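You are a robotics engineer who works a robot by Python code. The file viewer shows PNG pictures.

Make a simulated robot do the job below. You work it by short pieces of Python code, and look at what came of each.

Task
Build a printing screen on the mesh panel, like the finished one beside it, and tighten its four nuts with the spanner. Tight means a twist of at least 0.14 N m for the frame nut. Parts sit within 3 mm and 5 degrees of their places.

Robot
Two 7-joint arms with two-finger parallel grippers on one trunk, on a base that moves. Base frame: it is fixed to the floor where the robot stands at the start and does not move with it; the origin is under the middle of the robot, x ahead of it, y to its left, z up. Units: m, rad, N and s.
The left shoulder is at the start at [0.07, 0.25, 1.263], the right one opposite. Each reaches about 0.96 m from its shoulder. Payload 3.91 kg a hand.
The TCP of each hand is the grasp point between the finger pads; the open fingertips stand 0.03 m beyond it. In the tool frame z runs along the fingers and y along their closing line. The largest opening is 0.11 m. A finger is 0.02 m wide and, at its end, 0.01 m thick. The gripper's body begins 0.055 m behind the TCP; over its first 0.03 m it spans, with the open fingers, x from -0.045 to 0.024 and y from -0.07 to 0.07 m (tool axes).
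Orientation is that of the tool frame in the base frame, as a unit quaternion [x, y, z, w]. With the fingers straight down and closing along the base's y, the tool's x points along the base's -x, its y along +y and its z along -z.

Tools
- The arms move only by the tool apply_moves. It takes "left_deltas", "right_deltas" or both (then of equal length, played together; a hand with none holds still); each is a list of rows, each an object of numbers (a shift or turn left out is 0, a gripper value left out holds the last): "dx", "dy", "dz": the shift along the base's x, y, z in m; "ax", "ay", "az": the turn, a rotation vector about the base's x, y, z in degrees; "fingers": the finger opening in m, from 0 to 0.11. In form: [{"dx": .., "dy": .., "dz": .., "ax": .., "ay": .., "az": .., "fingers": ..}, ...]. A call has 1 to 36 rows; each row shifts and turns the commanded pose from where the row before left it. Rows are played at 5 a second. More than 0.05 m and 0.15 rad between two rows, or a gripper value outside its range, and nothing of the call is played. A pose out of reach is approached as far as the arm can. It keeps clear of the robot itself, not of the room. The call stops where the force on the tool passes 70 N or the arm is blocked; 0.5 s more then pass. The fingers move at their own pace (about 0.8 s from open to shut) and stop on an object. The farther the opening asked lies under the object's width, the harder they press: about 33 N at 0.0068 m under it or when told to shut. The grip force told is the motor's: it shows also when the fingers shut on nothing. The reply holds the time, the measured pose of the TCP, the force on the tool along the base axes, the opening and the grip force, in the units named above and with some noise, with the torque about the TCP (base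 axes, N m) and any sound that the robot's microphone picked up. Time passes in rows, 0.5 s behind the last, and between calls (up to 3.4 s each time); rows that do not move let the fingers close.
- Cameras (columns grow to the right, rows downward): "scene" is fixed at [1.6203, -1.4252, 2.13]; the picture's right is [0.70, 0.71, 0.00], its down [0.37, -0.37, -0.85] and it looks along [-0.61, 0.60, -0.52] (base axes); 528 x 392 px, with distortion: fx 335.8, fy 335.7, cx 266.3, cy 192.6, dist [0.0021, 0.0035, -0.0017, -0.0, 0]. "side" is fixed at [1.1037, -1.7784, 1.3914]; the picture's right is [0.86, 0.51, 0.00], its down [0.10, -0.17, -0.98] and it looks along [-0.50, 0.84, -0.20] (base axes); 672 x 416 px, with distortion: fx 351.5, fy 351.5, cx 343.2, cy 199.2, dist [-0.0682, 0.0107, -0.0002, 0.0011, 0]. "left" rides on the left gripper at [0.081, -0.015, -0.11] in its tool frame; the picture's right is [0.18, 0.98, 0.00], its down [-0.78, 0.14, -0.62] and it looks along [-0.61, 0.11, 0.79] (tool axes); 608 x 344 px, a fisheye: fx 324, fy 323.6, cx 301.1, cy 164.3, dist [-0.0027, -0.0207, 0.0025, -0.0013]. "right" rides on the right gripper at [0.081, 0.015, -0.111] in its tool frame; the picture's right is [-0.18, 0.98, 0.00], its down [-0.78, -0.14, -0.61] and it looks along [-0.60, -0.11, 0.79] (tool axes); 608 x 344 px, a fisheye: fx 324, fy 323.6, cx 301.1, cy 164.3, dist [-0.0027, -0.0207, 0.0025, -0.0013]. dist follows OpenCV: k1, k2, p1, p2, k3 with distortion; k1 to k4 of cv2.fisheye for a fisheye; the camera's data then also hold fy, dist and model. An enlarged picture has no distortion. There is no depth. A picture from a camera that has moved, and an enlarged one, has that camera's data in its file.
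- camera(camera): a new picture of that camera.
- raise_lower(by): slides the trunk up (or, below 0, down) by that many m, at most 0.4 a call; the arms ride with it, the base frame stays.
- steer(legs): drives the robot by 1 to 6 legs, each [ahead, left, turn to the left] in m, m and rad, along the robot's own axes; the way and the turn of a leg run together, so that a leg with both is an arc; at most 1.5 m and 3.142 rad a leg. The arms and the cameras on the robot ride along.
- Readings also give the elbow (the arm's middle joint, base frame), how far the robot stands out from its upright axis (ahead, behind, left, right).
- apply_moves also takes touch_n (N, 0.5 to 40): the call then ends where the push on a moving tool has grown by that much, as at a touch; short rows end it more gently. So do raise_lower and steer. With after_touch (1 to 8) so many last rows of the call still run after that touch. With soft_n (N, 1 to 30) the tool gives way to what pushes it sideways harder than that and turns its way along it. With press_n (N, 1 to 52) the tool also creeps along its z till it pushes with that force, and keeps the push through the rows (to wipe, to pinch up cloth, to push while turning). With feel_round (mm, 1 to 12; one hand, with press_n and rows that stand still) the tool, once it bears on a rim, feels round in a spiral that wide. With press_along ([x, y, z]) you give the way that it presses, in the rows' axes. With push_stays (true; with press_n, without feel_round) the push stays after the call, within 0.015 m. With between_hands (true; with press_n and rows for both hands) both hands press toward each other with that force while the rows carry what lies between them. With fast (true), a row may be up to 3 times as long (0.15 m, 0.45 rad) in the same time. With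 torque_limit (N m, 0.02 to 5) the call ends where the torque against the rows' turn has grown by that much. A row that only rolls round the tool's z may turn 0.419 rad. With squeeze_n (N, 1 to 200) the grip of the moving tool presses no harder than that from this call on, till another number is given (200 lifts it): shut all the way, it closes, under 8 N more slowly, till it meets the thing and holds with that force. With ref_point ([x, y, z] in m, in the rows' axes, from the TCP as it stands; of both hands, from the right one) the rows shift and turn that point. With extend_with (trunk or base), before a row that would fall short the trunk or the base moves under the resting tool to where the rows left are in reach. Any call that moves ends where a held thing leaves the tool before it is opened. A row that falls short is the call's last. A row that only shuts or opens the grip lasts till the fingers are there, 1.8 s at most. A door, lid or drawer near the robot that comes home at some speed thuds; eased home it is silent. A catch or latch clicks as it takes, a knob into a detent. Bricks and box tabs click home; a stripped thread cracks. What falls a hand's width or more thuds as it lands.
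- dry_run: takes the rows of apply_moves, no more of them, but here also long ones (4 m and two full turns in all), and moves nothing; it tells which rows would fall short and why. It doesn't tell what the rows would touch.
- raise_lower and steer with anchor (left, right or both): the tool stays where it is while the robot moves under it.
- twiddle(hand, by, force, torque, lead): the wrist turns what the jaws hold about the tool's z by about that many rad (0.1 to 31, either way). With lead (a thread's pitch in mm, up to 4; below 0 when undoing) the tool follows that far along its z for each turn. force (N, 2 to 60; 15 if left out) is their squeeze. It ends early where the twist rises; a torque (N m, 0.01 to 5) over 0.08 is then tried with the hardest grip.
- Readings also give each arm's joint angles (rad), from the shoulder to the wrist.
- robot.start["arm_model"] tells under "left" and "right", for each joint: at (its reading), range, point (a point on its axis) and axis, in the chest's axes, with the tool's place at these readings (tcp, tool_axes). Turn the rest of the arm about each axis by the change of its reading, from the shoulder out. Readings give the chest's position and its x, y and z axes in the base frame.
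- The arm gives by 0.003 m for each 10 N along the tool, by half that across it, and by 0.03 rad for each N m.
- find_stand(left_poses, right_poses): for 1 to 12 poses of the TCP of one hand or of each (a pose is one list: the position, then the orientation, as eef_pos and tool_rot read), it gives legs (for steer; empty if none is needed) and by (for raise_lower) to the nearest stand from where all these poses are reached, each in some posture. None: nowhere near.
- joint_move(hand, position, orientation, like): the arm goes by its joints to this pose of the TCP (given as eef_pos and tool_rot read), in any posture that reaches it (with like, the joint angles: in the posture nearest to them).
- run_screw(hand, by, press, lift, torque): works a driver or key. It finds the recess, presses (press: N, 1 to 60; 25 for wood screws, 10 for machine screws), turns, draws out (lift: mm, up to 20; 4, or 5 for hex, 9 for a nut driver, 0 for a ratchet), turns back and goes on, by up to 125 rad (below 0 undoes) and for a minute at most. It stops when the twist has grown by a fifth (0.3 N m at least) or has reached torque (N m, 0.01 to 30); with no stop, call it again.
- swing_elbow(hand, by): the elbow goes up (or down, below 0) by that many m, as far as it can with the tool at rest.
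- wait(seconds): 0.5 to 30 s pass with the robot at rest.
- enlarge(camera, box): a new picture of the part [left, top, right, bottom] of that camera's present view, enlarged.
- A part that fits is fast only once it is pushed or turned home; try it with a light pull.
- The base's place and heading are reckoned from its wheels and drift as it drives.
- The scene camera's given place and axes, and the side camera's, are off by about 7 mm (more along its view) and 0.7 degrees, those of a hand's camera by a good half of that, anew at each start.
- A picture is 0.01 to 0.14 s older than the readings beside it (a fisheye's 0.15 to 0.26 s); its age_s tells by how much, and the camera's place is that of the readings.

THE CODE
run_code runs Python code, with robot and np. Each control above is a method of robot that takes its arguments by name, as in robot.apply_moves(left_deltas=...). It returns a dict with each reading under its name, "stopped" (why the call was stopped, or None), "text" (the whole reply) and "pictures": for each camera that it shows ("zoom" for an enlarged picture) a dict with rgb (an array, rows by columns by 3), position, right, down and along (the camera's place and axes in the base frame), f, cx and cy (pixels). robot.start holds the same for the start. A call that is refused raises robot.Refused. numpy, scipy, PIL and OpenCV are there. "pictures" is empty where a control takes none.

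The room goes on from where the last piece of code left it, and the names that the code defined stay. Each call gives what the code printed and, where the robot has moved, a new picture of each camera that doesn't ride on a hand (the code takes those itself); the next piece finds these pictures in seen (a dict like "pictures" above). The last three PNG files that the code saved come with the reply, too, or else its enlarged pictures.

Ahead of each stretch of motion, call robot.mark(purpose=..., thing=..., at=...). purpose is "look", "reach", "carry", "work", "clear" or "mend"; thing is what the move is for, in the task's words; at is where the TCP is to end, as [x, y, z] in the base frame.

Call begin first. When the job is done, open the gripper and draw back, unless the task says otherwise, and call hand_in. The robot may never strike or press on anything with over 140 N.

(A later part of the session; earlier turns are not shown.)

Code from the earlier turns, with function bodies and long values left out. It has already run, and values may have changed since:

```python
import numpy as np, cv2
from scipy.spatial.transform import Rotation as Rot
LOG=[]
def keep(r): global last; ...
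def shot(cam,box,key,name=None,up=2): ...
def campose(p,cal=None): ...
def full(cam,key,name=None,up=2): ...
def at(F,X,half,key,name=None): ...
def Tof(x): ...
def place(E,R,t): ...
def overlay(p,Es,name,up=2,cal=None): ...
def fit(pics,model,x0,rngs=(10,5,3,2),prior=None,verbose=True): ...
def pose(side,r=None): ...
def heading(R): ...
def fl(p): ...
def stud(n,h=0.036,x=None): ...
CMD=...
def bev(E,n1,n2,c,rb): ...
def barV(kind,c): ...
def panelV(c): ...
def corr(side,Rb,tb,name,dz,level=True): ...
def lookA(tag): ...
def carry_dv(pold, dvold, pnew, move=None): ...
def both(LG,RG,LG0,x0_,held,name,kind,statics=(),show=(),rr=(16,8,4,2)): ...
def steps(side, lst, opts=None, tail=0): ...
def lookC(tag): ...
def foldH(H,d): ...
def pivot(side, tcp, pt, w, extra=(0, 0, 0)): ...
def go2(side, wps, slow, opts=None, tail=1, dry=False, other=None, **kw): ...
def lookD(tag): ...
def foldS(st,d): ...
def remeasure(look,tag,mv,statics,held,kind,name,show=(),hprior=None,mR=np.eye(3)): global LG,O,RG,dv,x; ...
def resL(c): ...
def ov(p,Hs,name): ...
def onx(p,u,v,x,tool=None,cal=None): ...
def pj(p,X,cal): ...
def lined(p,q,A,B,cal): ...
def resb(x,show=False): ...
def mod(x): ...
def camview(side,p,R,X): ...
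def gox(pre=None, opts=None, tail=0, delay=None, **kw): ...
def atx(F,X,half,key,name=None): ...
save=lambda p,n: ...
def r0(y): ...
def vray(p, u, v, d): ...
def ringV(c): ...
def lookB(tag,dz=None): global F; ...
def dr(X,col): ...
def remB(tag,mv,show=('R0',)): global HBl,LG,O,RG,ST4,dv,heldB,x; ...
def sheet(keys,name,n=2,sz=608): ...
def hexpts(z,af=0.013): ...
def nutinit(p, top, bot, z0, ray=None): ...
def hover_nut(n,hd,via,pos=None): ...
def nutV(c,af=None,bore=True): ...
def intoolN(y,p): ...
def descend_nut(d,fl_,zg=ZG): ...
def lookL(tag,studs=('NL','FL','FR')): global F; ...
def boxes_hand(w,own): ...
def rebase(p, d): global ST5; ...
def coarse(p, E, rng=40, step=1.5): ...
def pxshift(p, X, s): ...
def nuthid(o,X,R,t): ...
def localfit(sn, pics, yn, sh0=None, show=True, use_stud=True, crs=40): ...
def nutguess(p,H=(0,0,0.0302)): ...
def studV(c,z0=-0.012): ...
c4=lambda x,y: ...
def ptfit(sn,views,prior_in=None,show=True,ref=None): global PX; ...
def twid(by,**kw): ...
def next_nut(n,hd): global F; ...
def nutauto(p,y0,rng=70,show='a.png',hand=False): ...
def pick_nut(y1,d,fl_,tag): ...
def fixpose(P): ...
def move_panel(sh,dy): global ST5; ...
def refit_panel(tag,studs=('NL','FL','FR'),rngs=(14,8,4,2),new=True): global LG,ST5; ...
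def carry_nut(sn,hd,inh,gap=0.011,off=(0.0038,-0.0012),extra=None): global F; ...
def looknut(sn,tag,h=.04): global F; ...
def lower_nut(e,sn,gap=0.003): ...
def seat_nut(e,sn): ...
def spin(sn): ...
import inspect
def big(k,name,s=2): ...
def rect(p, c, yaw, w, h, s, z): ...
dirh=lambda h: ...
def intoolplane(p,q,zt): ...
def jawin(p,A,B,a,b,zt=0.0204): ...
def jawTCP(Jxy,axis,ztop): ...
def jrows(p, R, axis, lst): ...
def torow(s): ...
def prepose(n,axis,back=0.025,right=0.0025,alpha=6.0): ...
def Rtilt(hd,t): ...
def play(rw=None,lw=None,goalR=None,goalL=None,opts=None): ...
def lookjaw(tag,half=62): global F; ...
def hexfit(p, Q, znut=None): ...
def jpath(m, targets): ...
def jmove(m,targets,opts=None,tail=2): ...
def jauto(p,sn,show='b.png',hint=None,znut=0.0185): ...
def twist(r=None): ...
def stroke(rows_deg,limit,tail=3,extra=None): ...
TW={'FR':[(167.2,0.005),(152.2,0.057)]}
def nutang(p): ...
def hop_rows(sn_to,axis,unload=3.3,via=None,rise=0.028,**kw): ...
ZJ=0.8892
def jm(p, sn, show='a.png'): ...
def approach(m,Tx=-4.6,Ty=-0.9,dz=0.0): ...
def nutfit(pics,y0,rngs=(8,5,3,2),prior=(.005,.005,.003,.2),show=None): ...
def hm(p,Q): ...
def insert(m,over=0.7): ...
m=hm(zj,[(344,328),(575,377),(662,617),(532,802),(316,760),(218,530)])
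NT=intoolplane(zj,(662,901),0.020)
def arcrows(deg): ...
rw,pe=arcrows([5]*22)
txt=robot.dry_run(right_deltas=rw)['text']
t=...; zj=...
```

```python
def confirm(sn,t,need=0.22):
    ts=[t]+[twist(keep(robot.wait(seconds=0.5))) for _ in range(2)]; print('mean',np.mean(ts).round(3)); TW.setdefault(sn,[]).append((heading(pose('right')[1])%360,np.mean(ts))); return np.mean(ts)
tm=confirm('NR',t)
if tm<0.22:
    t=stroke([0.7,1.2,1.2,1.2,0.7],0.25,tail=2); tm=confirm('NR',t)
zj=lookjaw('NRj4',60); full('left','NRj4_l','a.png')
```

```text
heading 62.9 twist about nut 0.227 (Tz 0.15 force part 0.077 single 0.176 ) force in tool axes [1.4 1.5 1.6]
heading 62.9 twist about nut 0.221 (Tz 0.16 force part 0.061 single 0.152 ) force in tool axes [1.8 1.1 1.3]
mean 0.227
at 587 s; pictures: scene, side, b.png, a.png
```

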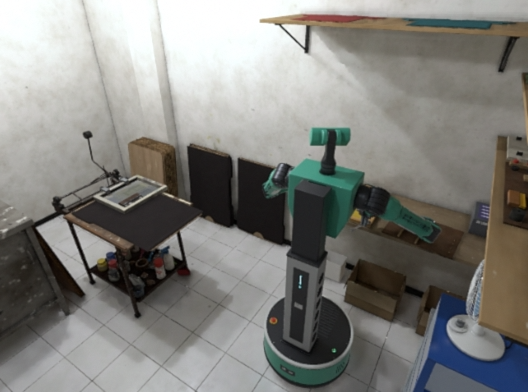

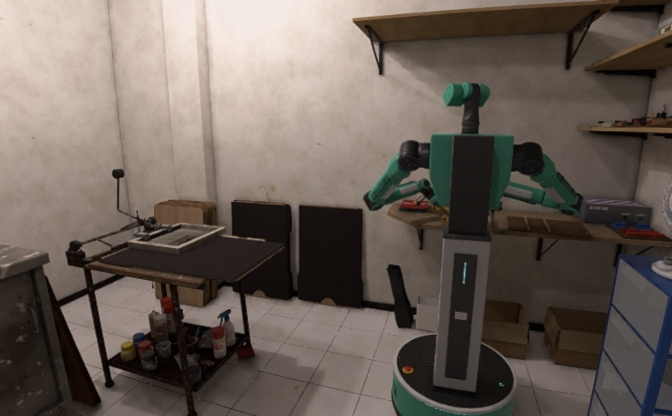

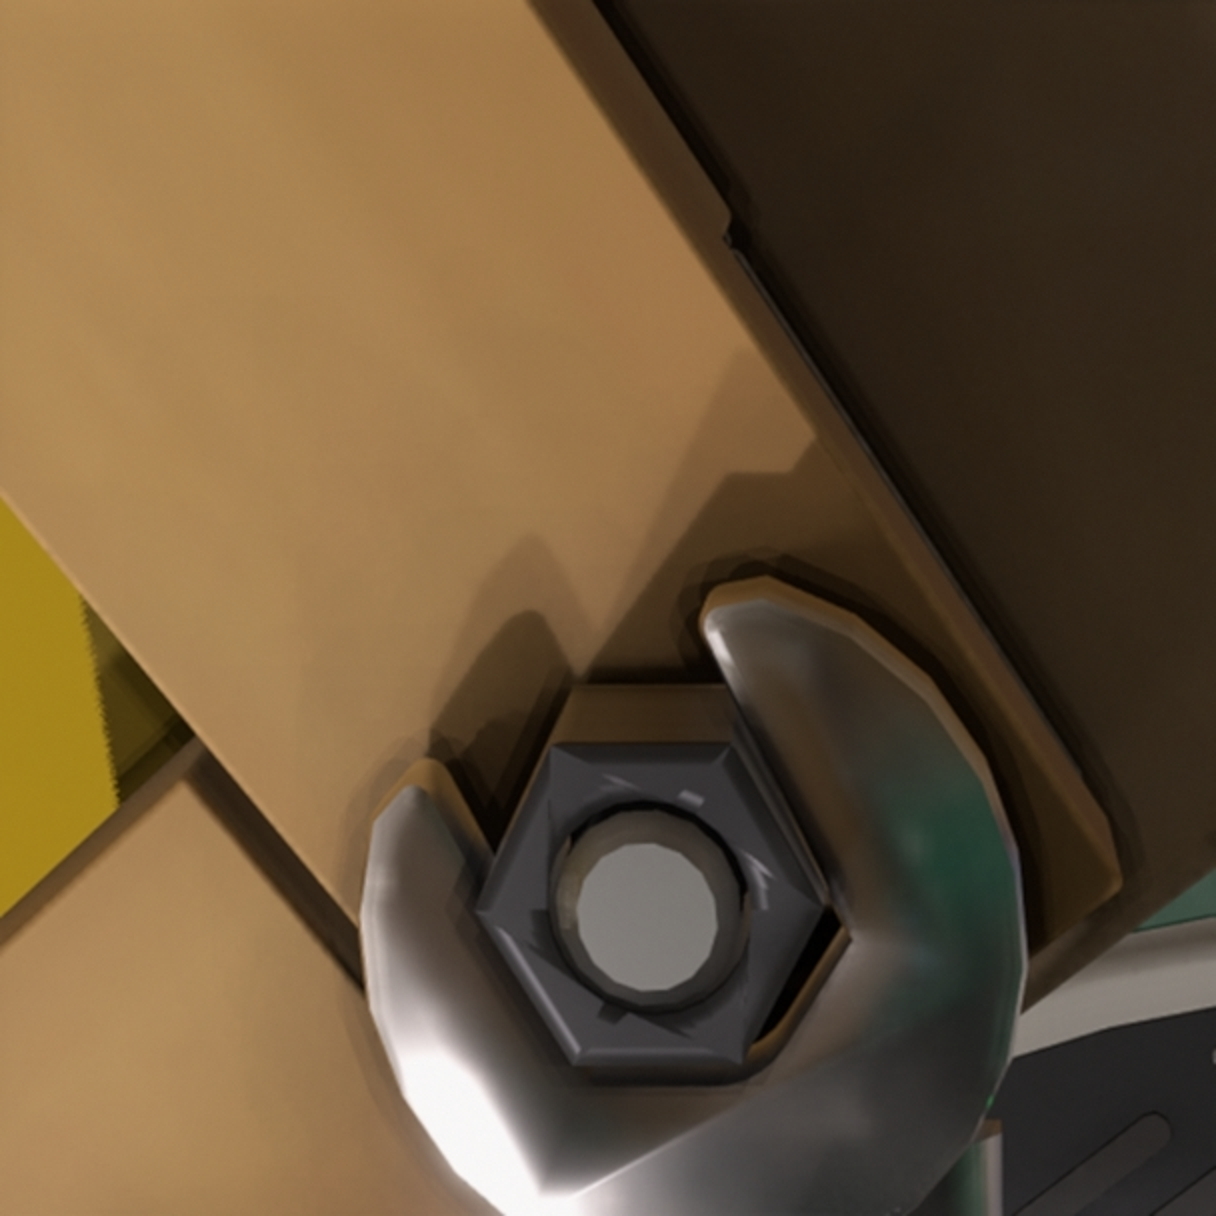

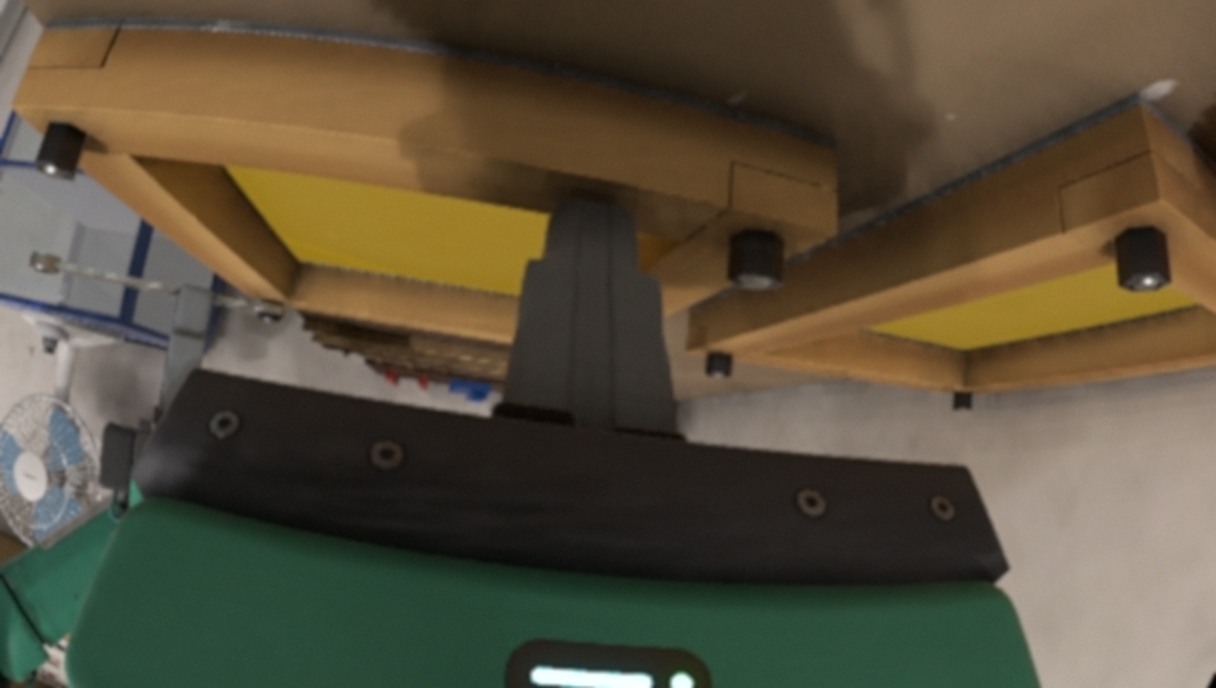

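```python
rw,pe,Re=hop_rows('NL',148.0,alpha=6.0,right=0.0022); print(len(rw),pe,heading(Re)); print(robot.dry_run(right_deltas=rw)['text'])
def longrows(wps):
    p,R=CMD['right']; out=[]
    for q,Q in wps:
        out.append(torow((*(q-p),np.degrees(Rot.from_matrix(Q@R.T).as_rotvec())))); p,R=q,Q
    return out
W_=[(CMD['right'][0]+[0,0,0.02],CMD['right'][1]),(pe,Re)]+[jawTCP(stud('NL'),a,ZJ) for a in np.arange(148,40,-10)]
print(robot.dry_run(right_deltas=longrows(W_))['text'])
```

```text
23 [ 0.699  -0.0657  0.9096] 138.28751510981695
every row is in reach
every row is in reach
at 587 s; pictures: scene, side
```

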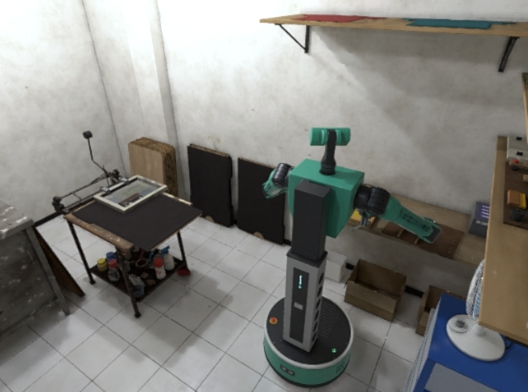

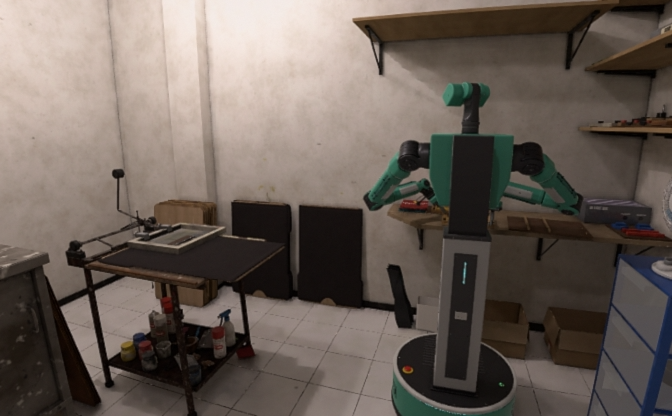

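```python
robot.mark(purpose='carry',thing='spanner, to the near left nut',at=fl(pe))
play(rw,None,(pe,Re))
zj=lookjaw('NLj0',62); F=full('left','NLj0_l','a.png'); at(F,stud('NL',.03)+[0.015,-0.01,0],45,'NLj0_lz','c.png')
```

```text
right [ 0.6992 -0.0658  0.9084] hd 138.55 zax [ 0.0056  0.0061 -1.    ] F [ 0.2 -0.1 -0.5] T [ 0.01  0.02 -0.02] w 0.0135 g 32.8  err mm [ 0.229  -0.1122 -1.2   ] deg [ 0.3467 -0.321   0.2582] 
   q [1.026, 0.298, -1.491, 1.993, -2.093, 1.703, 0.805] elb [ 1.0657 -0.058   1.0614]
  t 591.2 chest z 1.2634 {'stopped': None, 'left_mean force': [0.95, -0.01, 18.12], 'left_still pressing with': 18, 'right_mean force': [-0.12, 0.2, -1.06], "right joints allow a turn about the tool's z of": [2.443, -4.014]}
at 591 s; pictures: scene, side, b.png, a.png, c.png
```

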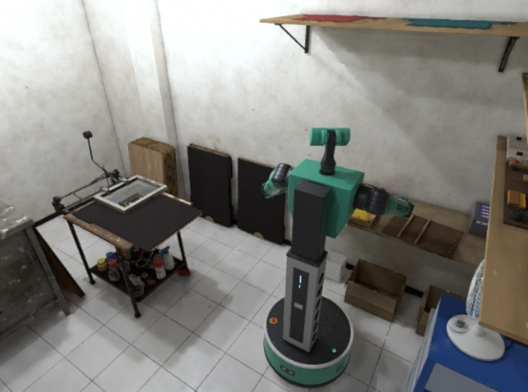

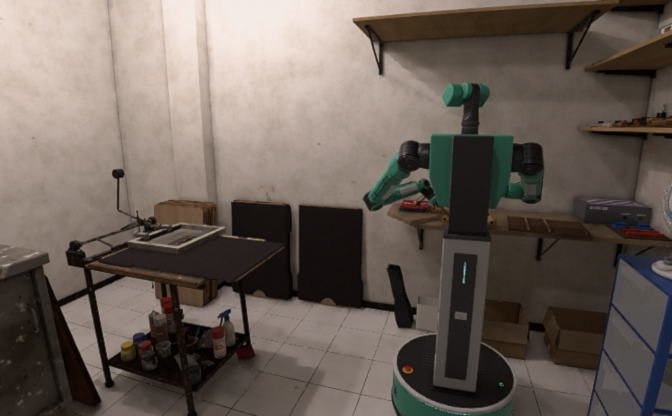

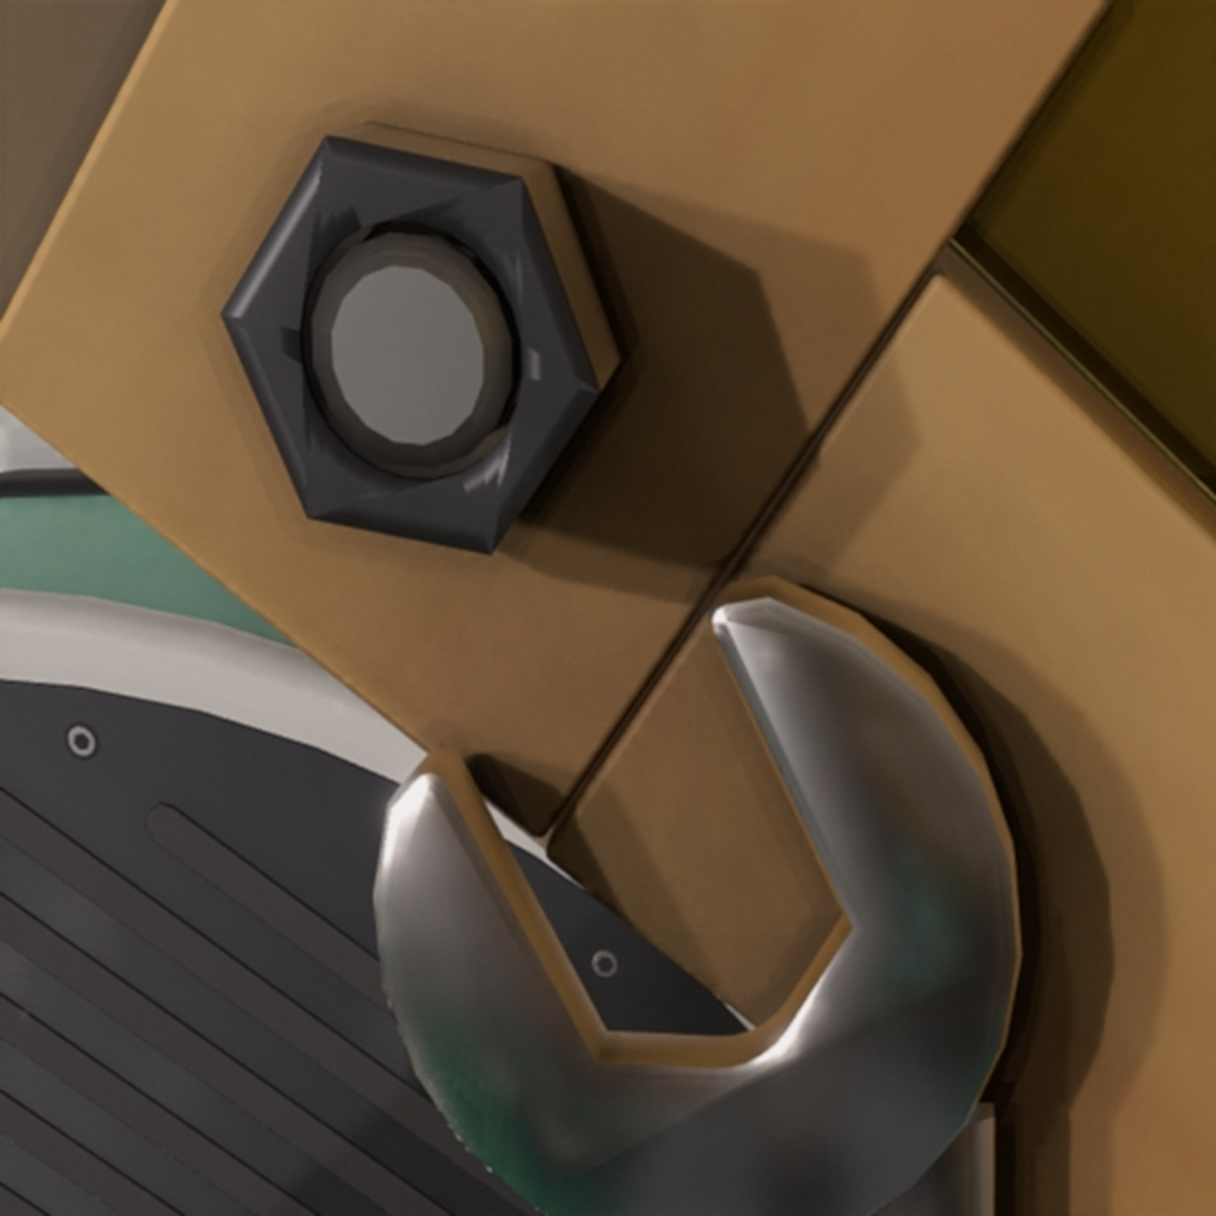

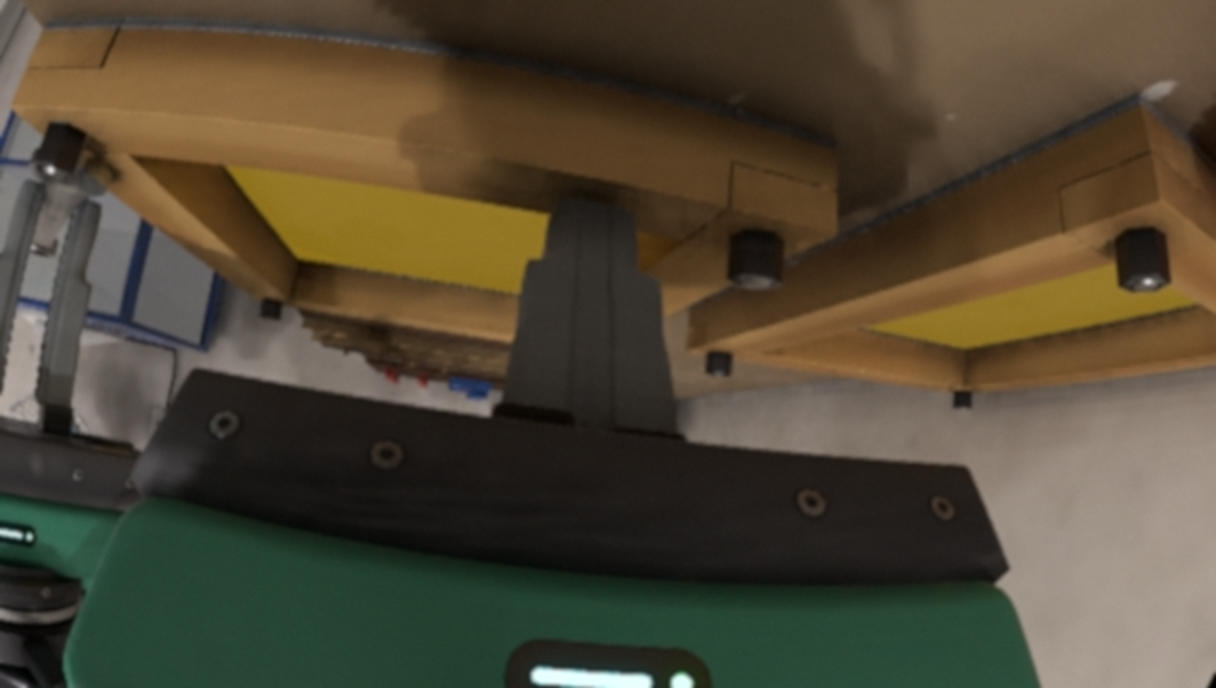

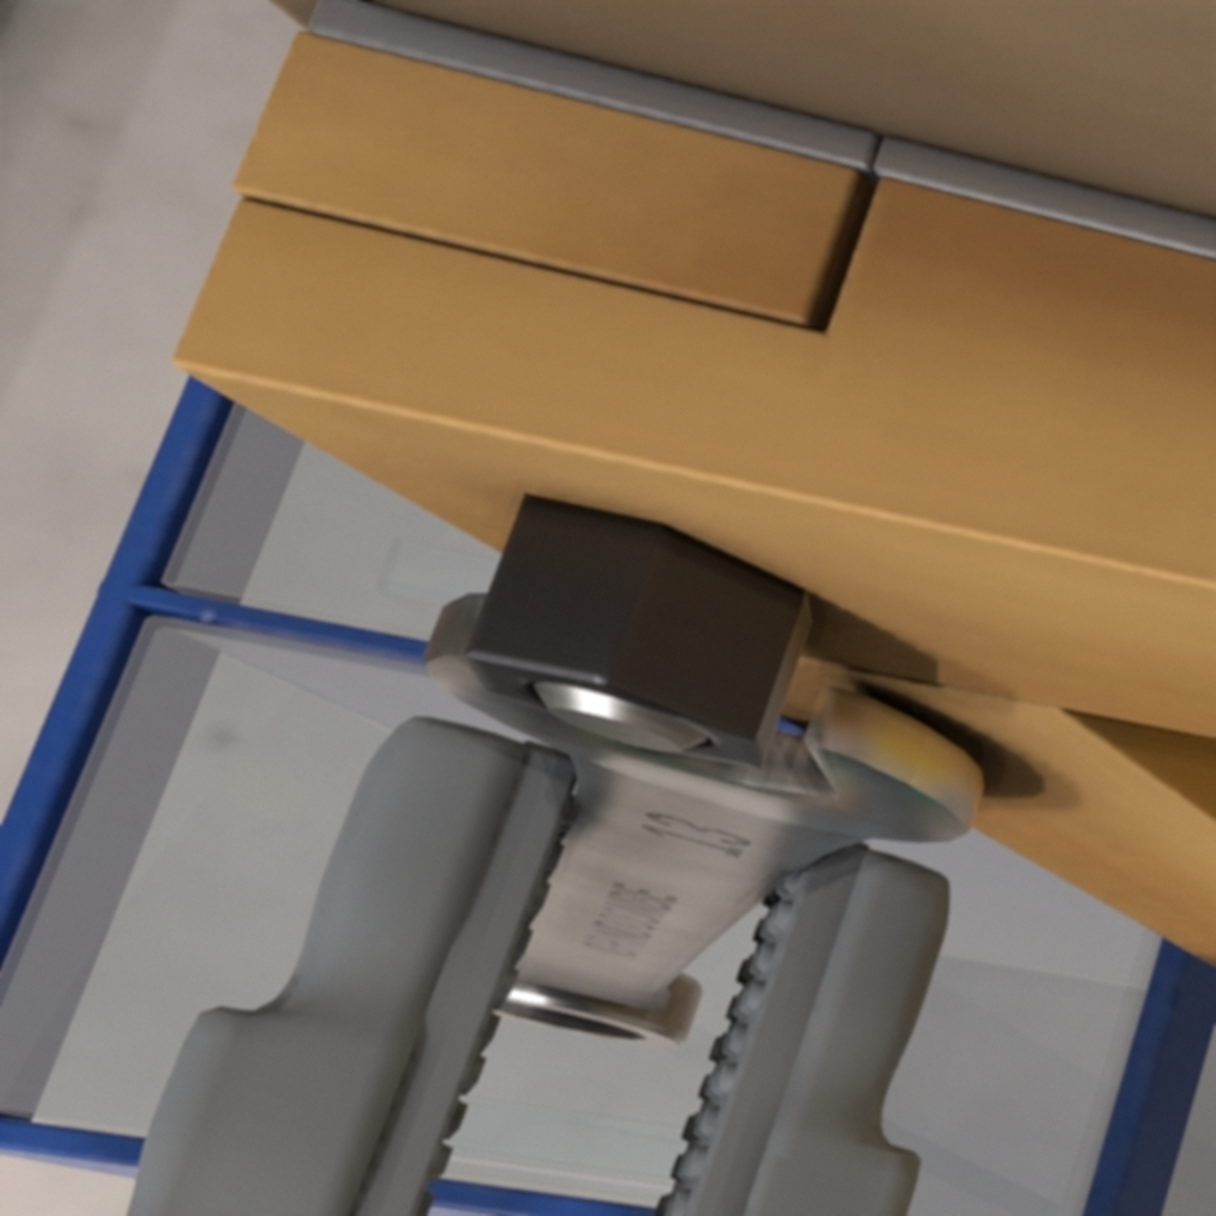

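```python
m=hm(zj,[(326,137),(522,178),(599,392),(492,555),(308,516),(222,316)])
robot.mark(purpose='carry',thing='spanner, onto the near left nut',at=fl(jawTCP(stud('NL'),148,ZJ)[0]))
approach(m,Tx=-4.6,Ty=-0.9,dz=1.5)
zj=lookjaw('NLj1',50); F=full('left','NLj1_l'); at(F,stud('NL',.03)+[0.015,-0.01,0],45,'NLj1_lz','c.png')
```

```text
free fit: tool mm [70.38 -8.03 19.59] rms px 0.9  FK says z 19.8
{'J': array([-23.48,  -1.83]), 'T': array([-13.74,  -0.79]), 'alpha': np.float64(6.05), 'axis': np.float64(147.95), 'dz': np.float64(-0.81)}
right [ 0.6917 -0.059   0.9108] hd 138.55 zax [ 0.0056  0.0061 -1.    ] F [-0.1  0.  -0.8] T [0.02 0.03 0.02] w 0.0135 g 33.1  err mm [-0.0379  1.0758 -0.3   ] deg [ 0.3467 -0.321   0.2582] 
   q [1.033, 0.279, -1.487, 1.967, -2.087, 1.703, 0.798] elb [ 1.0612 -0.0541  1.064 ]
  t 592.6 chest z 1.2634 {'stopped': None, 'left_mean force': [1.03, 0.07, 17.85], 'left_still pressing with': 18, 'right_mean force': [-0.42, 0.11, -0.17], "right joints allow a turn about the tool's z of": [2.443, -4.014]}
at 593 s; pictures: scene, side, b.png, c.png
```

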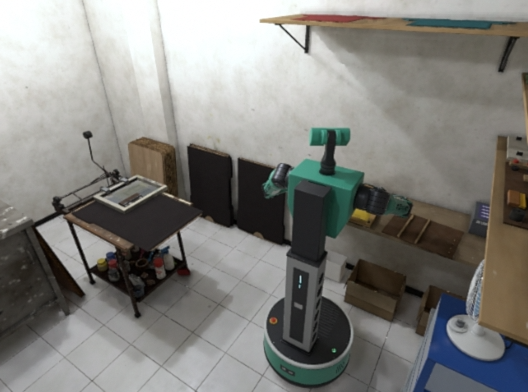

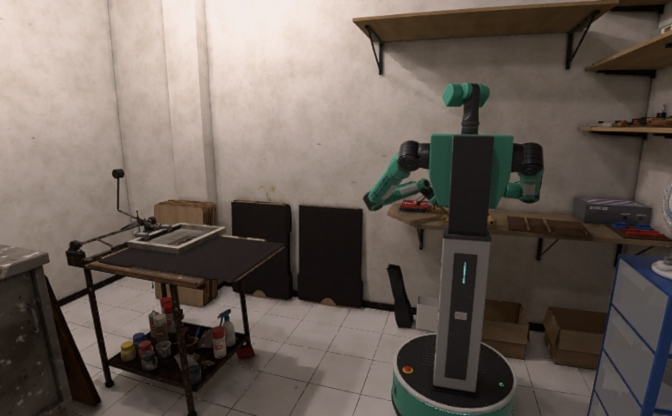

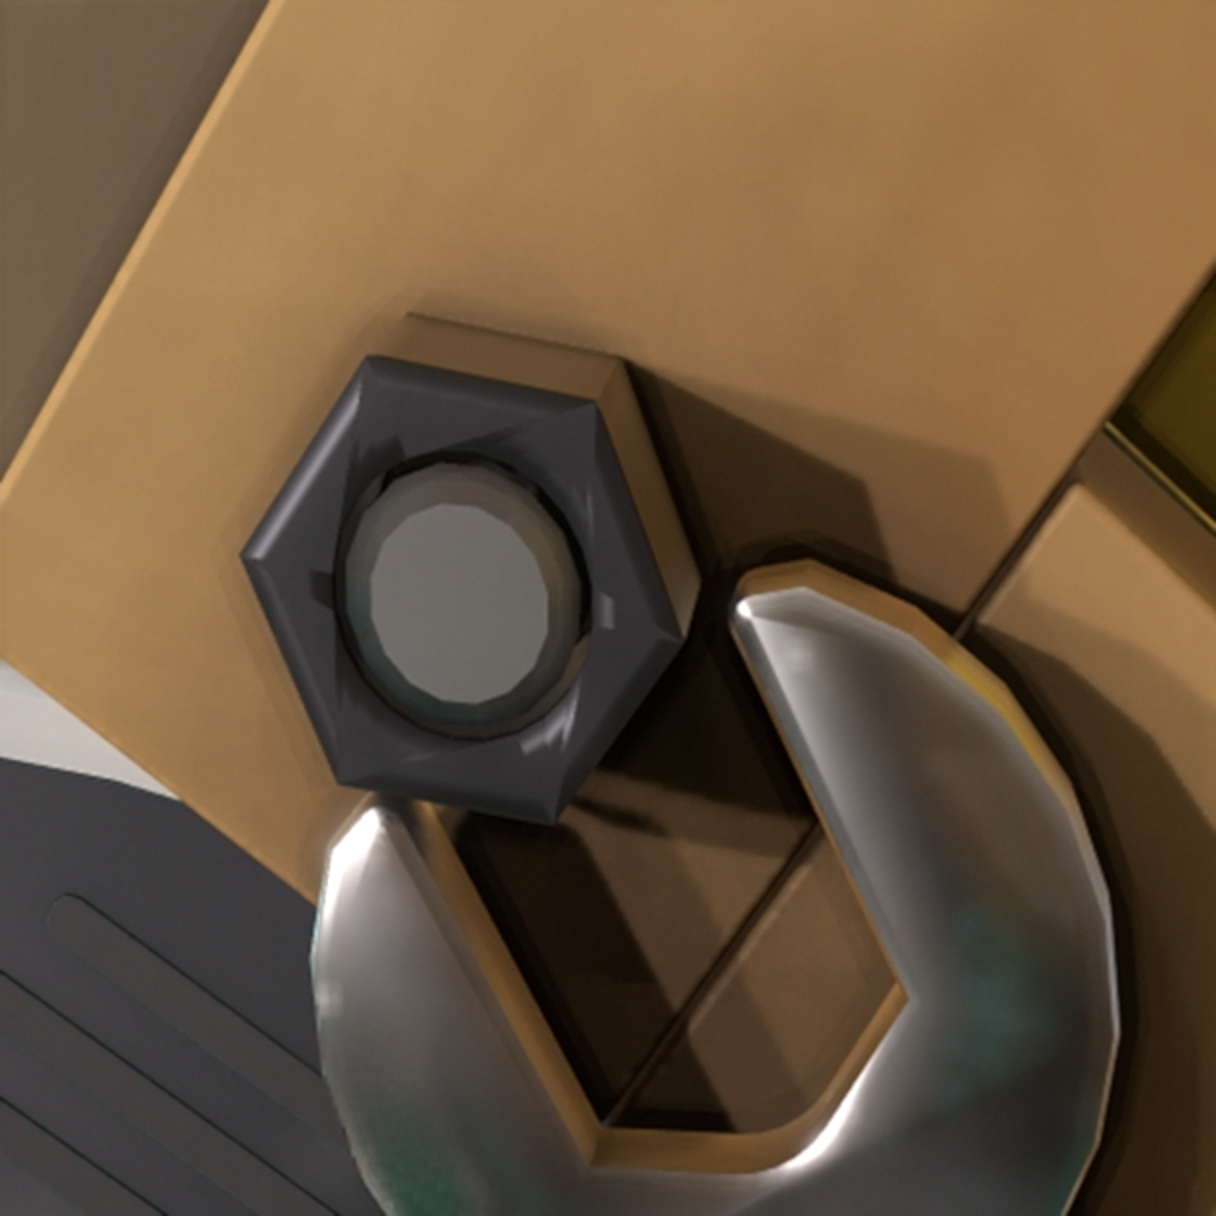

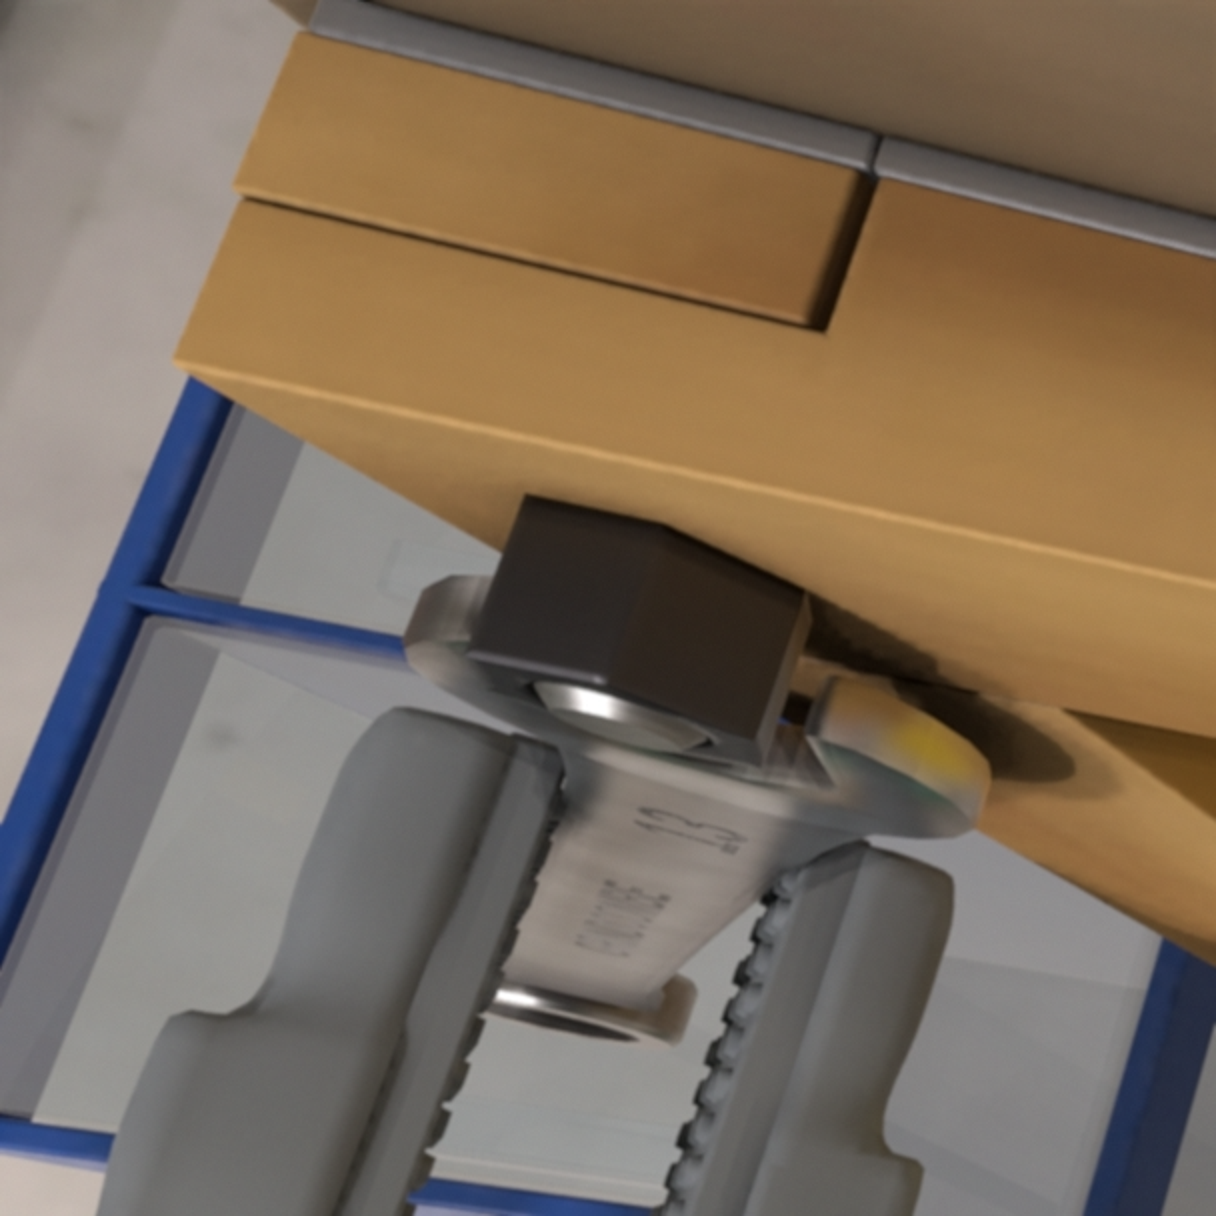

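```python
m=hm(zj,[(367,355),(596,401),(684,640),(555,825),(338,783),(240,555)])
insert(m); twist()
zj=lookjaw('NLj2',60)
```

```text
free fit: tool mm [60.94 -7.19 20.39] rms px 0.7  FK says z 22.2
{'J': array([-14.04,  -2.56]), 'T': array([-4.29, -1.54]), 'alpha': np.float64(5.97), 'axis': np.float64(148.03), 'dz': np.float64(-0.01)}
right [ 0.674  -0.0579  0.9112] hd 132.26 zax [ 0.  0. -1.] F [ 0.1  0.9 -0.3] T [0.02 0.03 0.01] w 0.0135 g 33.0  err mm [-1.8025  0.6224  0.1   ] deg [ 0.     0.    -0.051] 
   q [1.019, 0.239, -1.468, 1.932, -2.091, 1.717, 0.901] elb [ 1.0434 -0.054   1.0583]
  t 595.4 chest z 1.2634 {'stopped': None, 'left_mean force': [0.83, 0.17, 18.11], 'left_still pressing with': 18, 'right_mean force': [-0.36, -0.12, -0.8], "right joints allow a turn about the tool's z of": [2.269, -4.014]}
heading 132.3 twist about nut -0.004 (Tz 0.01 force part -0.014 single 0.046 ) force in tool axes [ 0.2 -0.3  0.8]
at 595 s; pictures: scene, side, b.png
```

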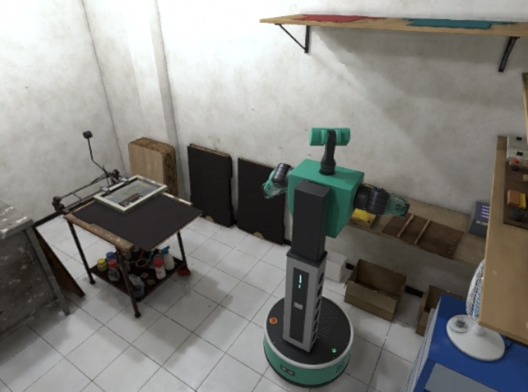

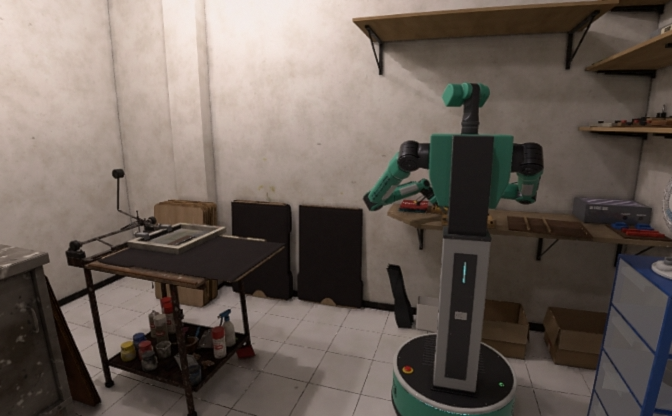

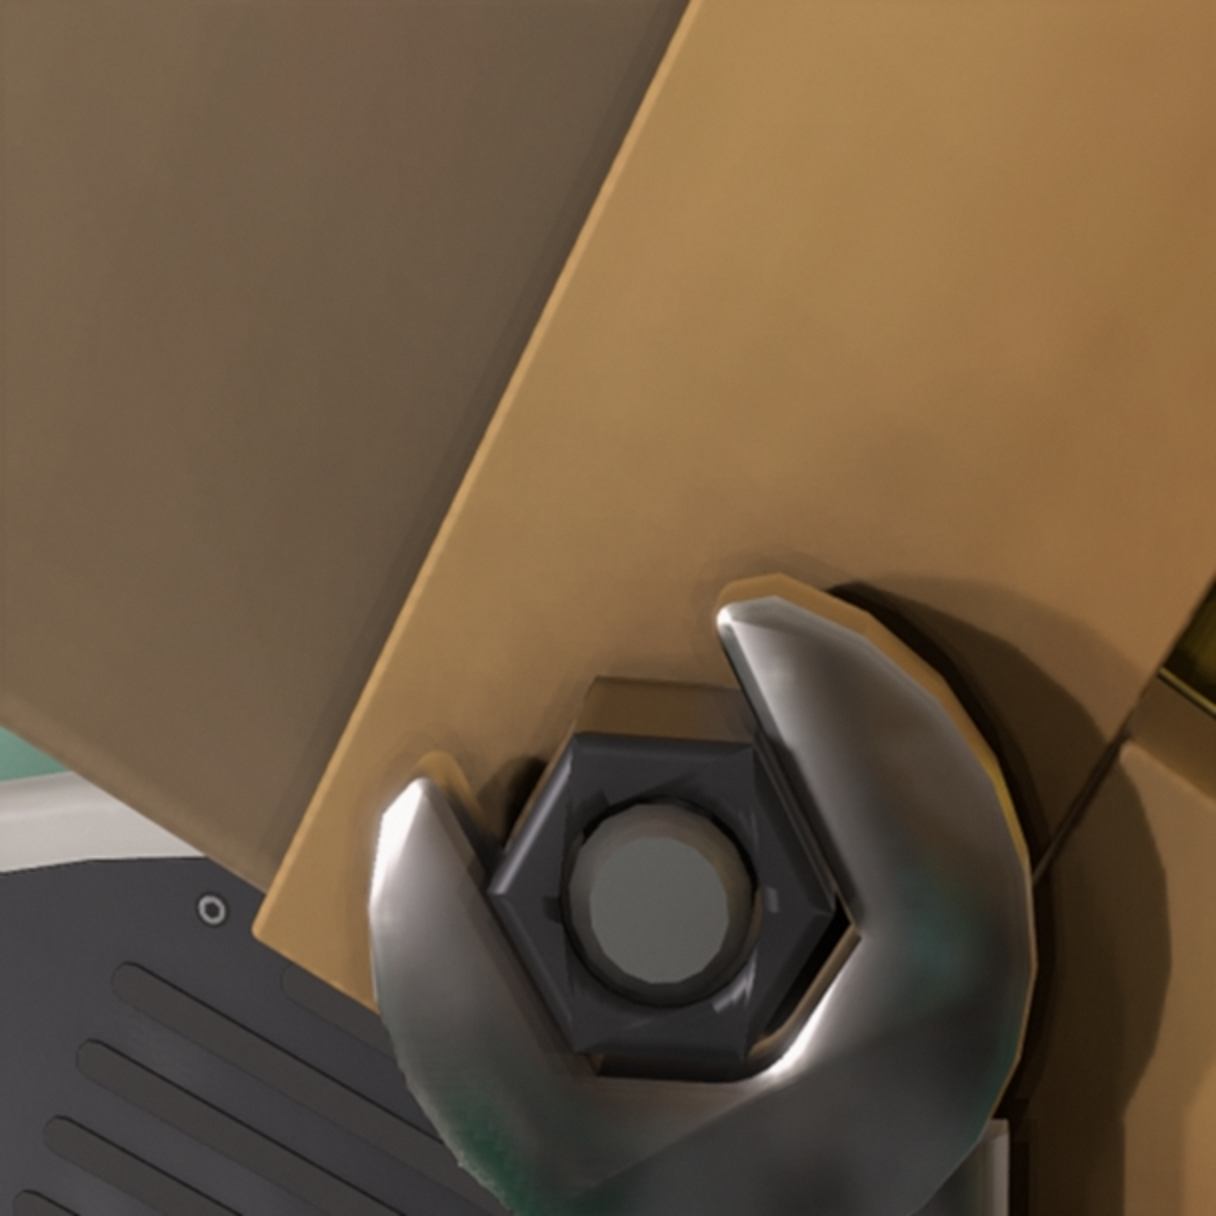

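```python
NT=intoolplane(zj,(662,897),0.0205); print(NT*1e3)
robot.mark(purpose='work',thing='near left nut, tightened with the spanner',at=fl(arcrows([88])[1]))
t=stroke([2,4]+[5.0]*11+[4,4,3.5,3,3,2.5,2,1.5,0.5],0.3,tail=2,extra=0.0006*dirh(100)); tm=confirm('NL',t)
zj=lookjaw('NLj3',60); full('left','NLj3_l','a.png')
```

```text
[48.8103 -2.9562 20.5   ]
right [ 0.6084 -0.0635  0.9105] hd 47.64 zax [ 0.0016 -0.0058 -1.    ] F [-1.5 -1.6 -0.5] T [-0.02 -0.    0.05] w 0.0136 g 33.2  err mm [-1.3236 -1.7405 -0.6   ] deg [-0.3307 -0.0933  0.3272] 
   q [0.962, 0.065, -1.422, 1.787, -2.15, 1.78, 2.367] elb [ 0.9743 -0.0612  1.0364]
  t 603.5 chest z 1.2626 {'stopped': None, 'left_mean force': [1.5, 0.56, 18.26], 'left_still pressing with': 18, 'right_mean force': [-1.18, -2.38, -1.37], "right joints allow a turn about the tool's z of": [0.873, -5.585]}
heading 47.6 twist about nut 0.043 (Tz 0.05 force part -0.007 single 0.042 ) force in tool axes [-2.7  0.   1.4]
heading 47.6 twist about nut 0.031 (Tz 0.05 force part -0.019 single 0.078 ) force in tool axes [-2.7 -0.2  1.3]
heading 47.6 twist about nut 0.075 (Tz 0.08 force part -0.005 single 0.095 ) force in tool axes [-2.4  0.   1.2]
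mean 0.05
at 605 s; pictures: scene, side, b.png, a.png
```

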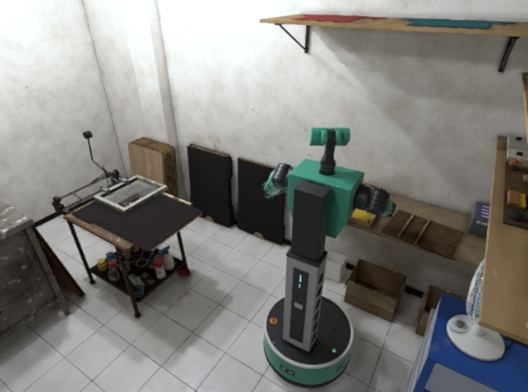

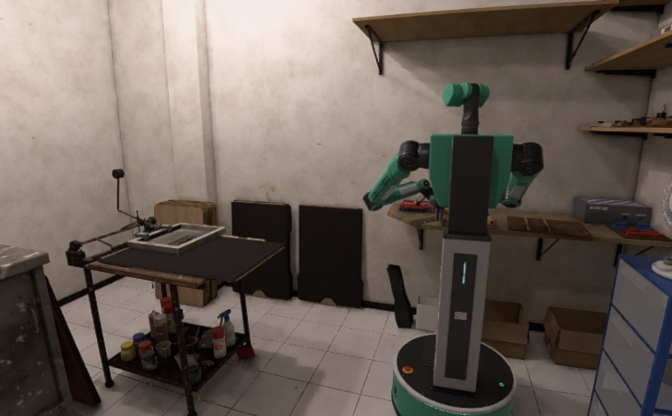

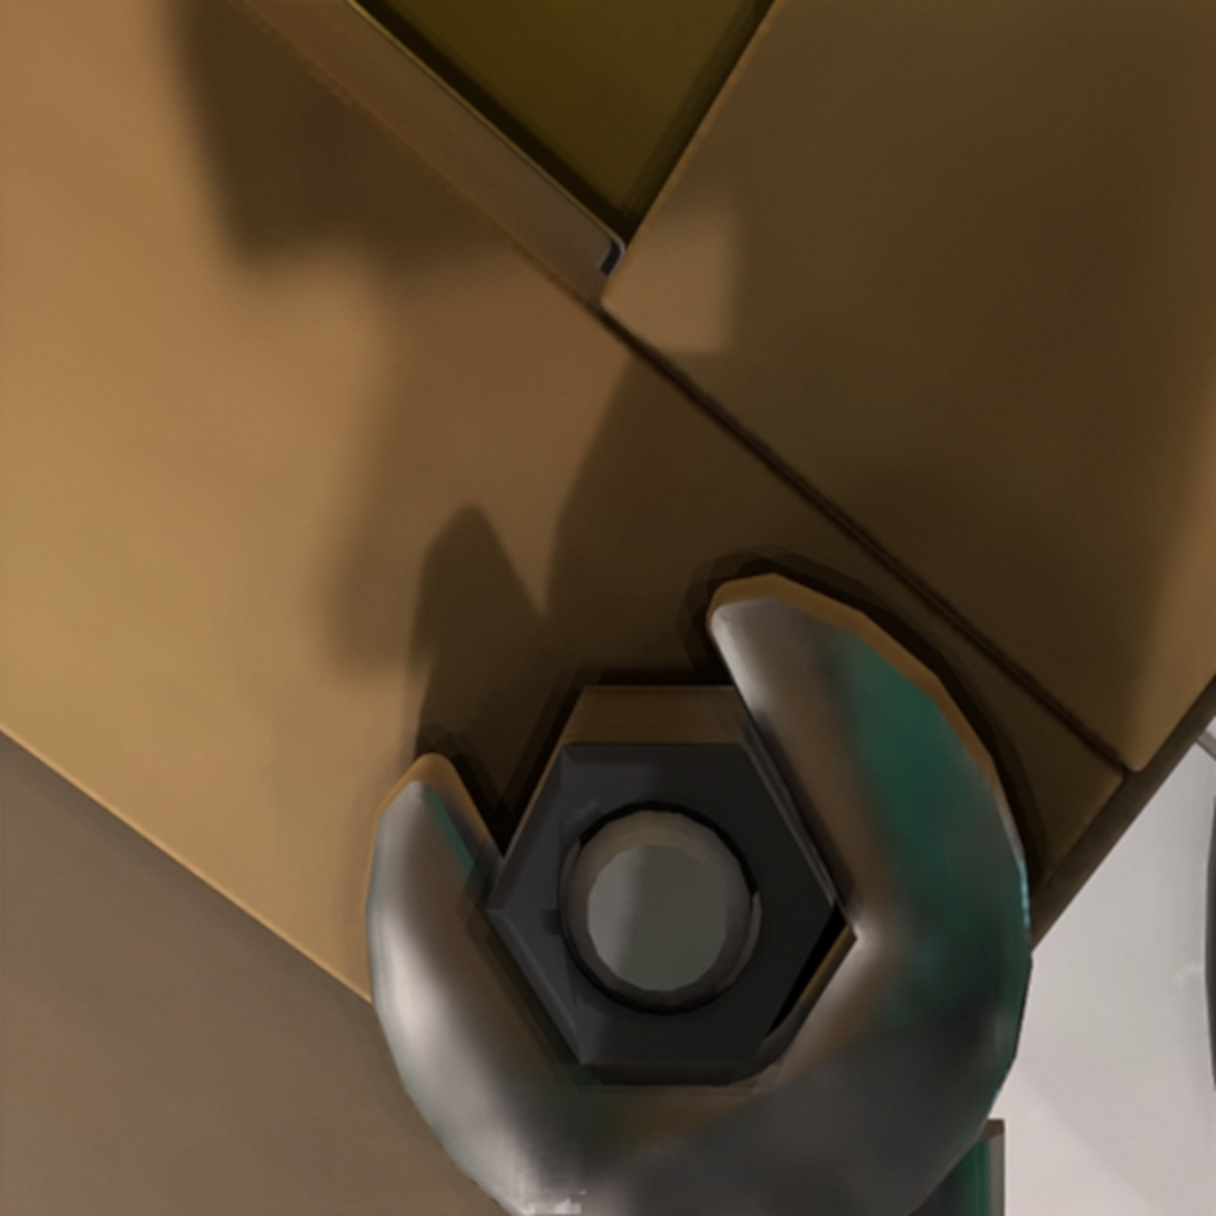

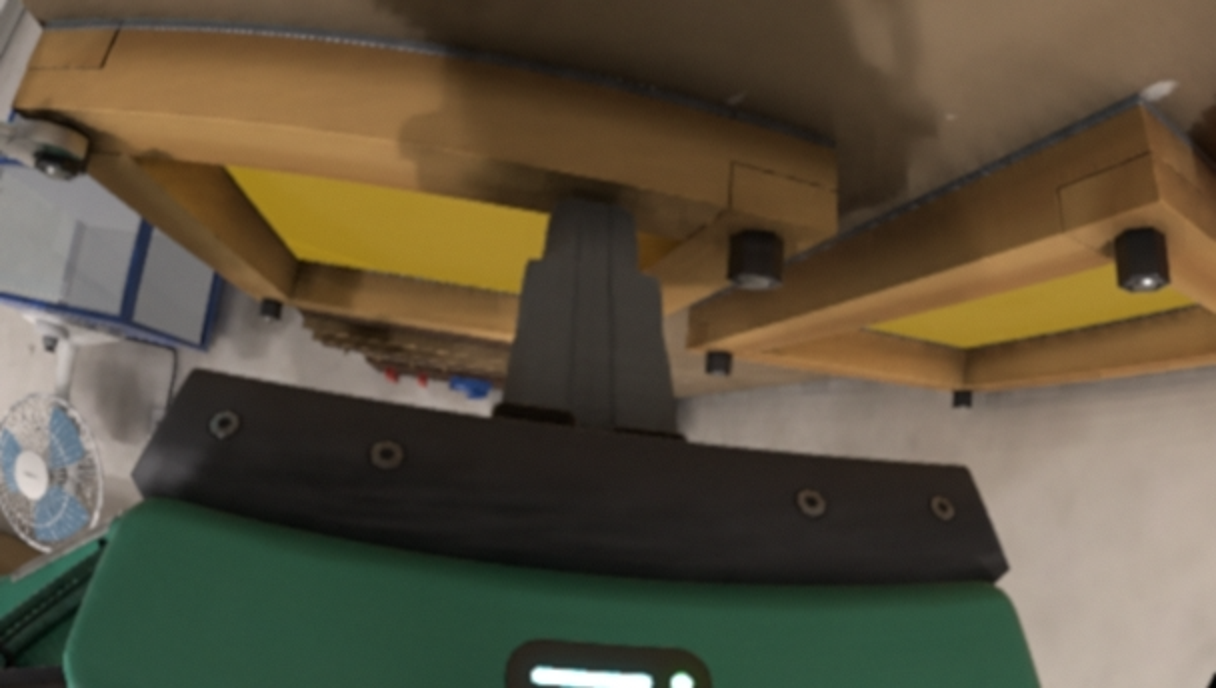

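```python
for L_ in LOG:
    if 'fingers rolled' in L_: p_,R_=pose('right',L_); print(L_['time'],p_,round(heading(R_),1),L_['fingers rolled'],L_['strokes'],L_['stopped'])
for a in (15,20,25,30):
    print(a,robot.dry_run(right_deltas=arcrows([5]*(a//5))[0])['text'])
z=shot('scene',[300,130,420,250],'sc_hands','a.png'); z=shot('side',[370,140,490,260],'sd_hands','c.png')
```

```text
149.1 [0.6308 0.1643 0.9121] 18.9 6.301 3 None
216.8 [0.6308 0.1638 0.9082] 110.7 17.785 8 the twist at the wrist rose to the torque asked for
301.9 [ 0.6351 -0.025   0.9114] 19.0 21.817 8 None
322.1 [ 0.635  -0.0248  0.9119] 148.5 1.92 3 the twist at the wrist rose to the torque asked for
404.8 [0.885  0.1651 0.9103] -26.1 22.689 8 None
424.4 [0.8862 0.1656 0.9105] 70.4 1.449 3 the twist at the wrist rose to the torque asked for
507.1 [ 0.8894 -0.0262  0.9093] -6.9 22.166 8 None
528.3 [ 0.8902 -0.0258  0.9106] 103.0 1.501 3 the twist at the wrist rose to the torque asked for
15 every row is in reach
20 every row is in reach
25 every row is in reach
30 every row is in reach
at 605 s; pictures: scene, side, a.png, c.png
```

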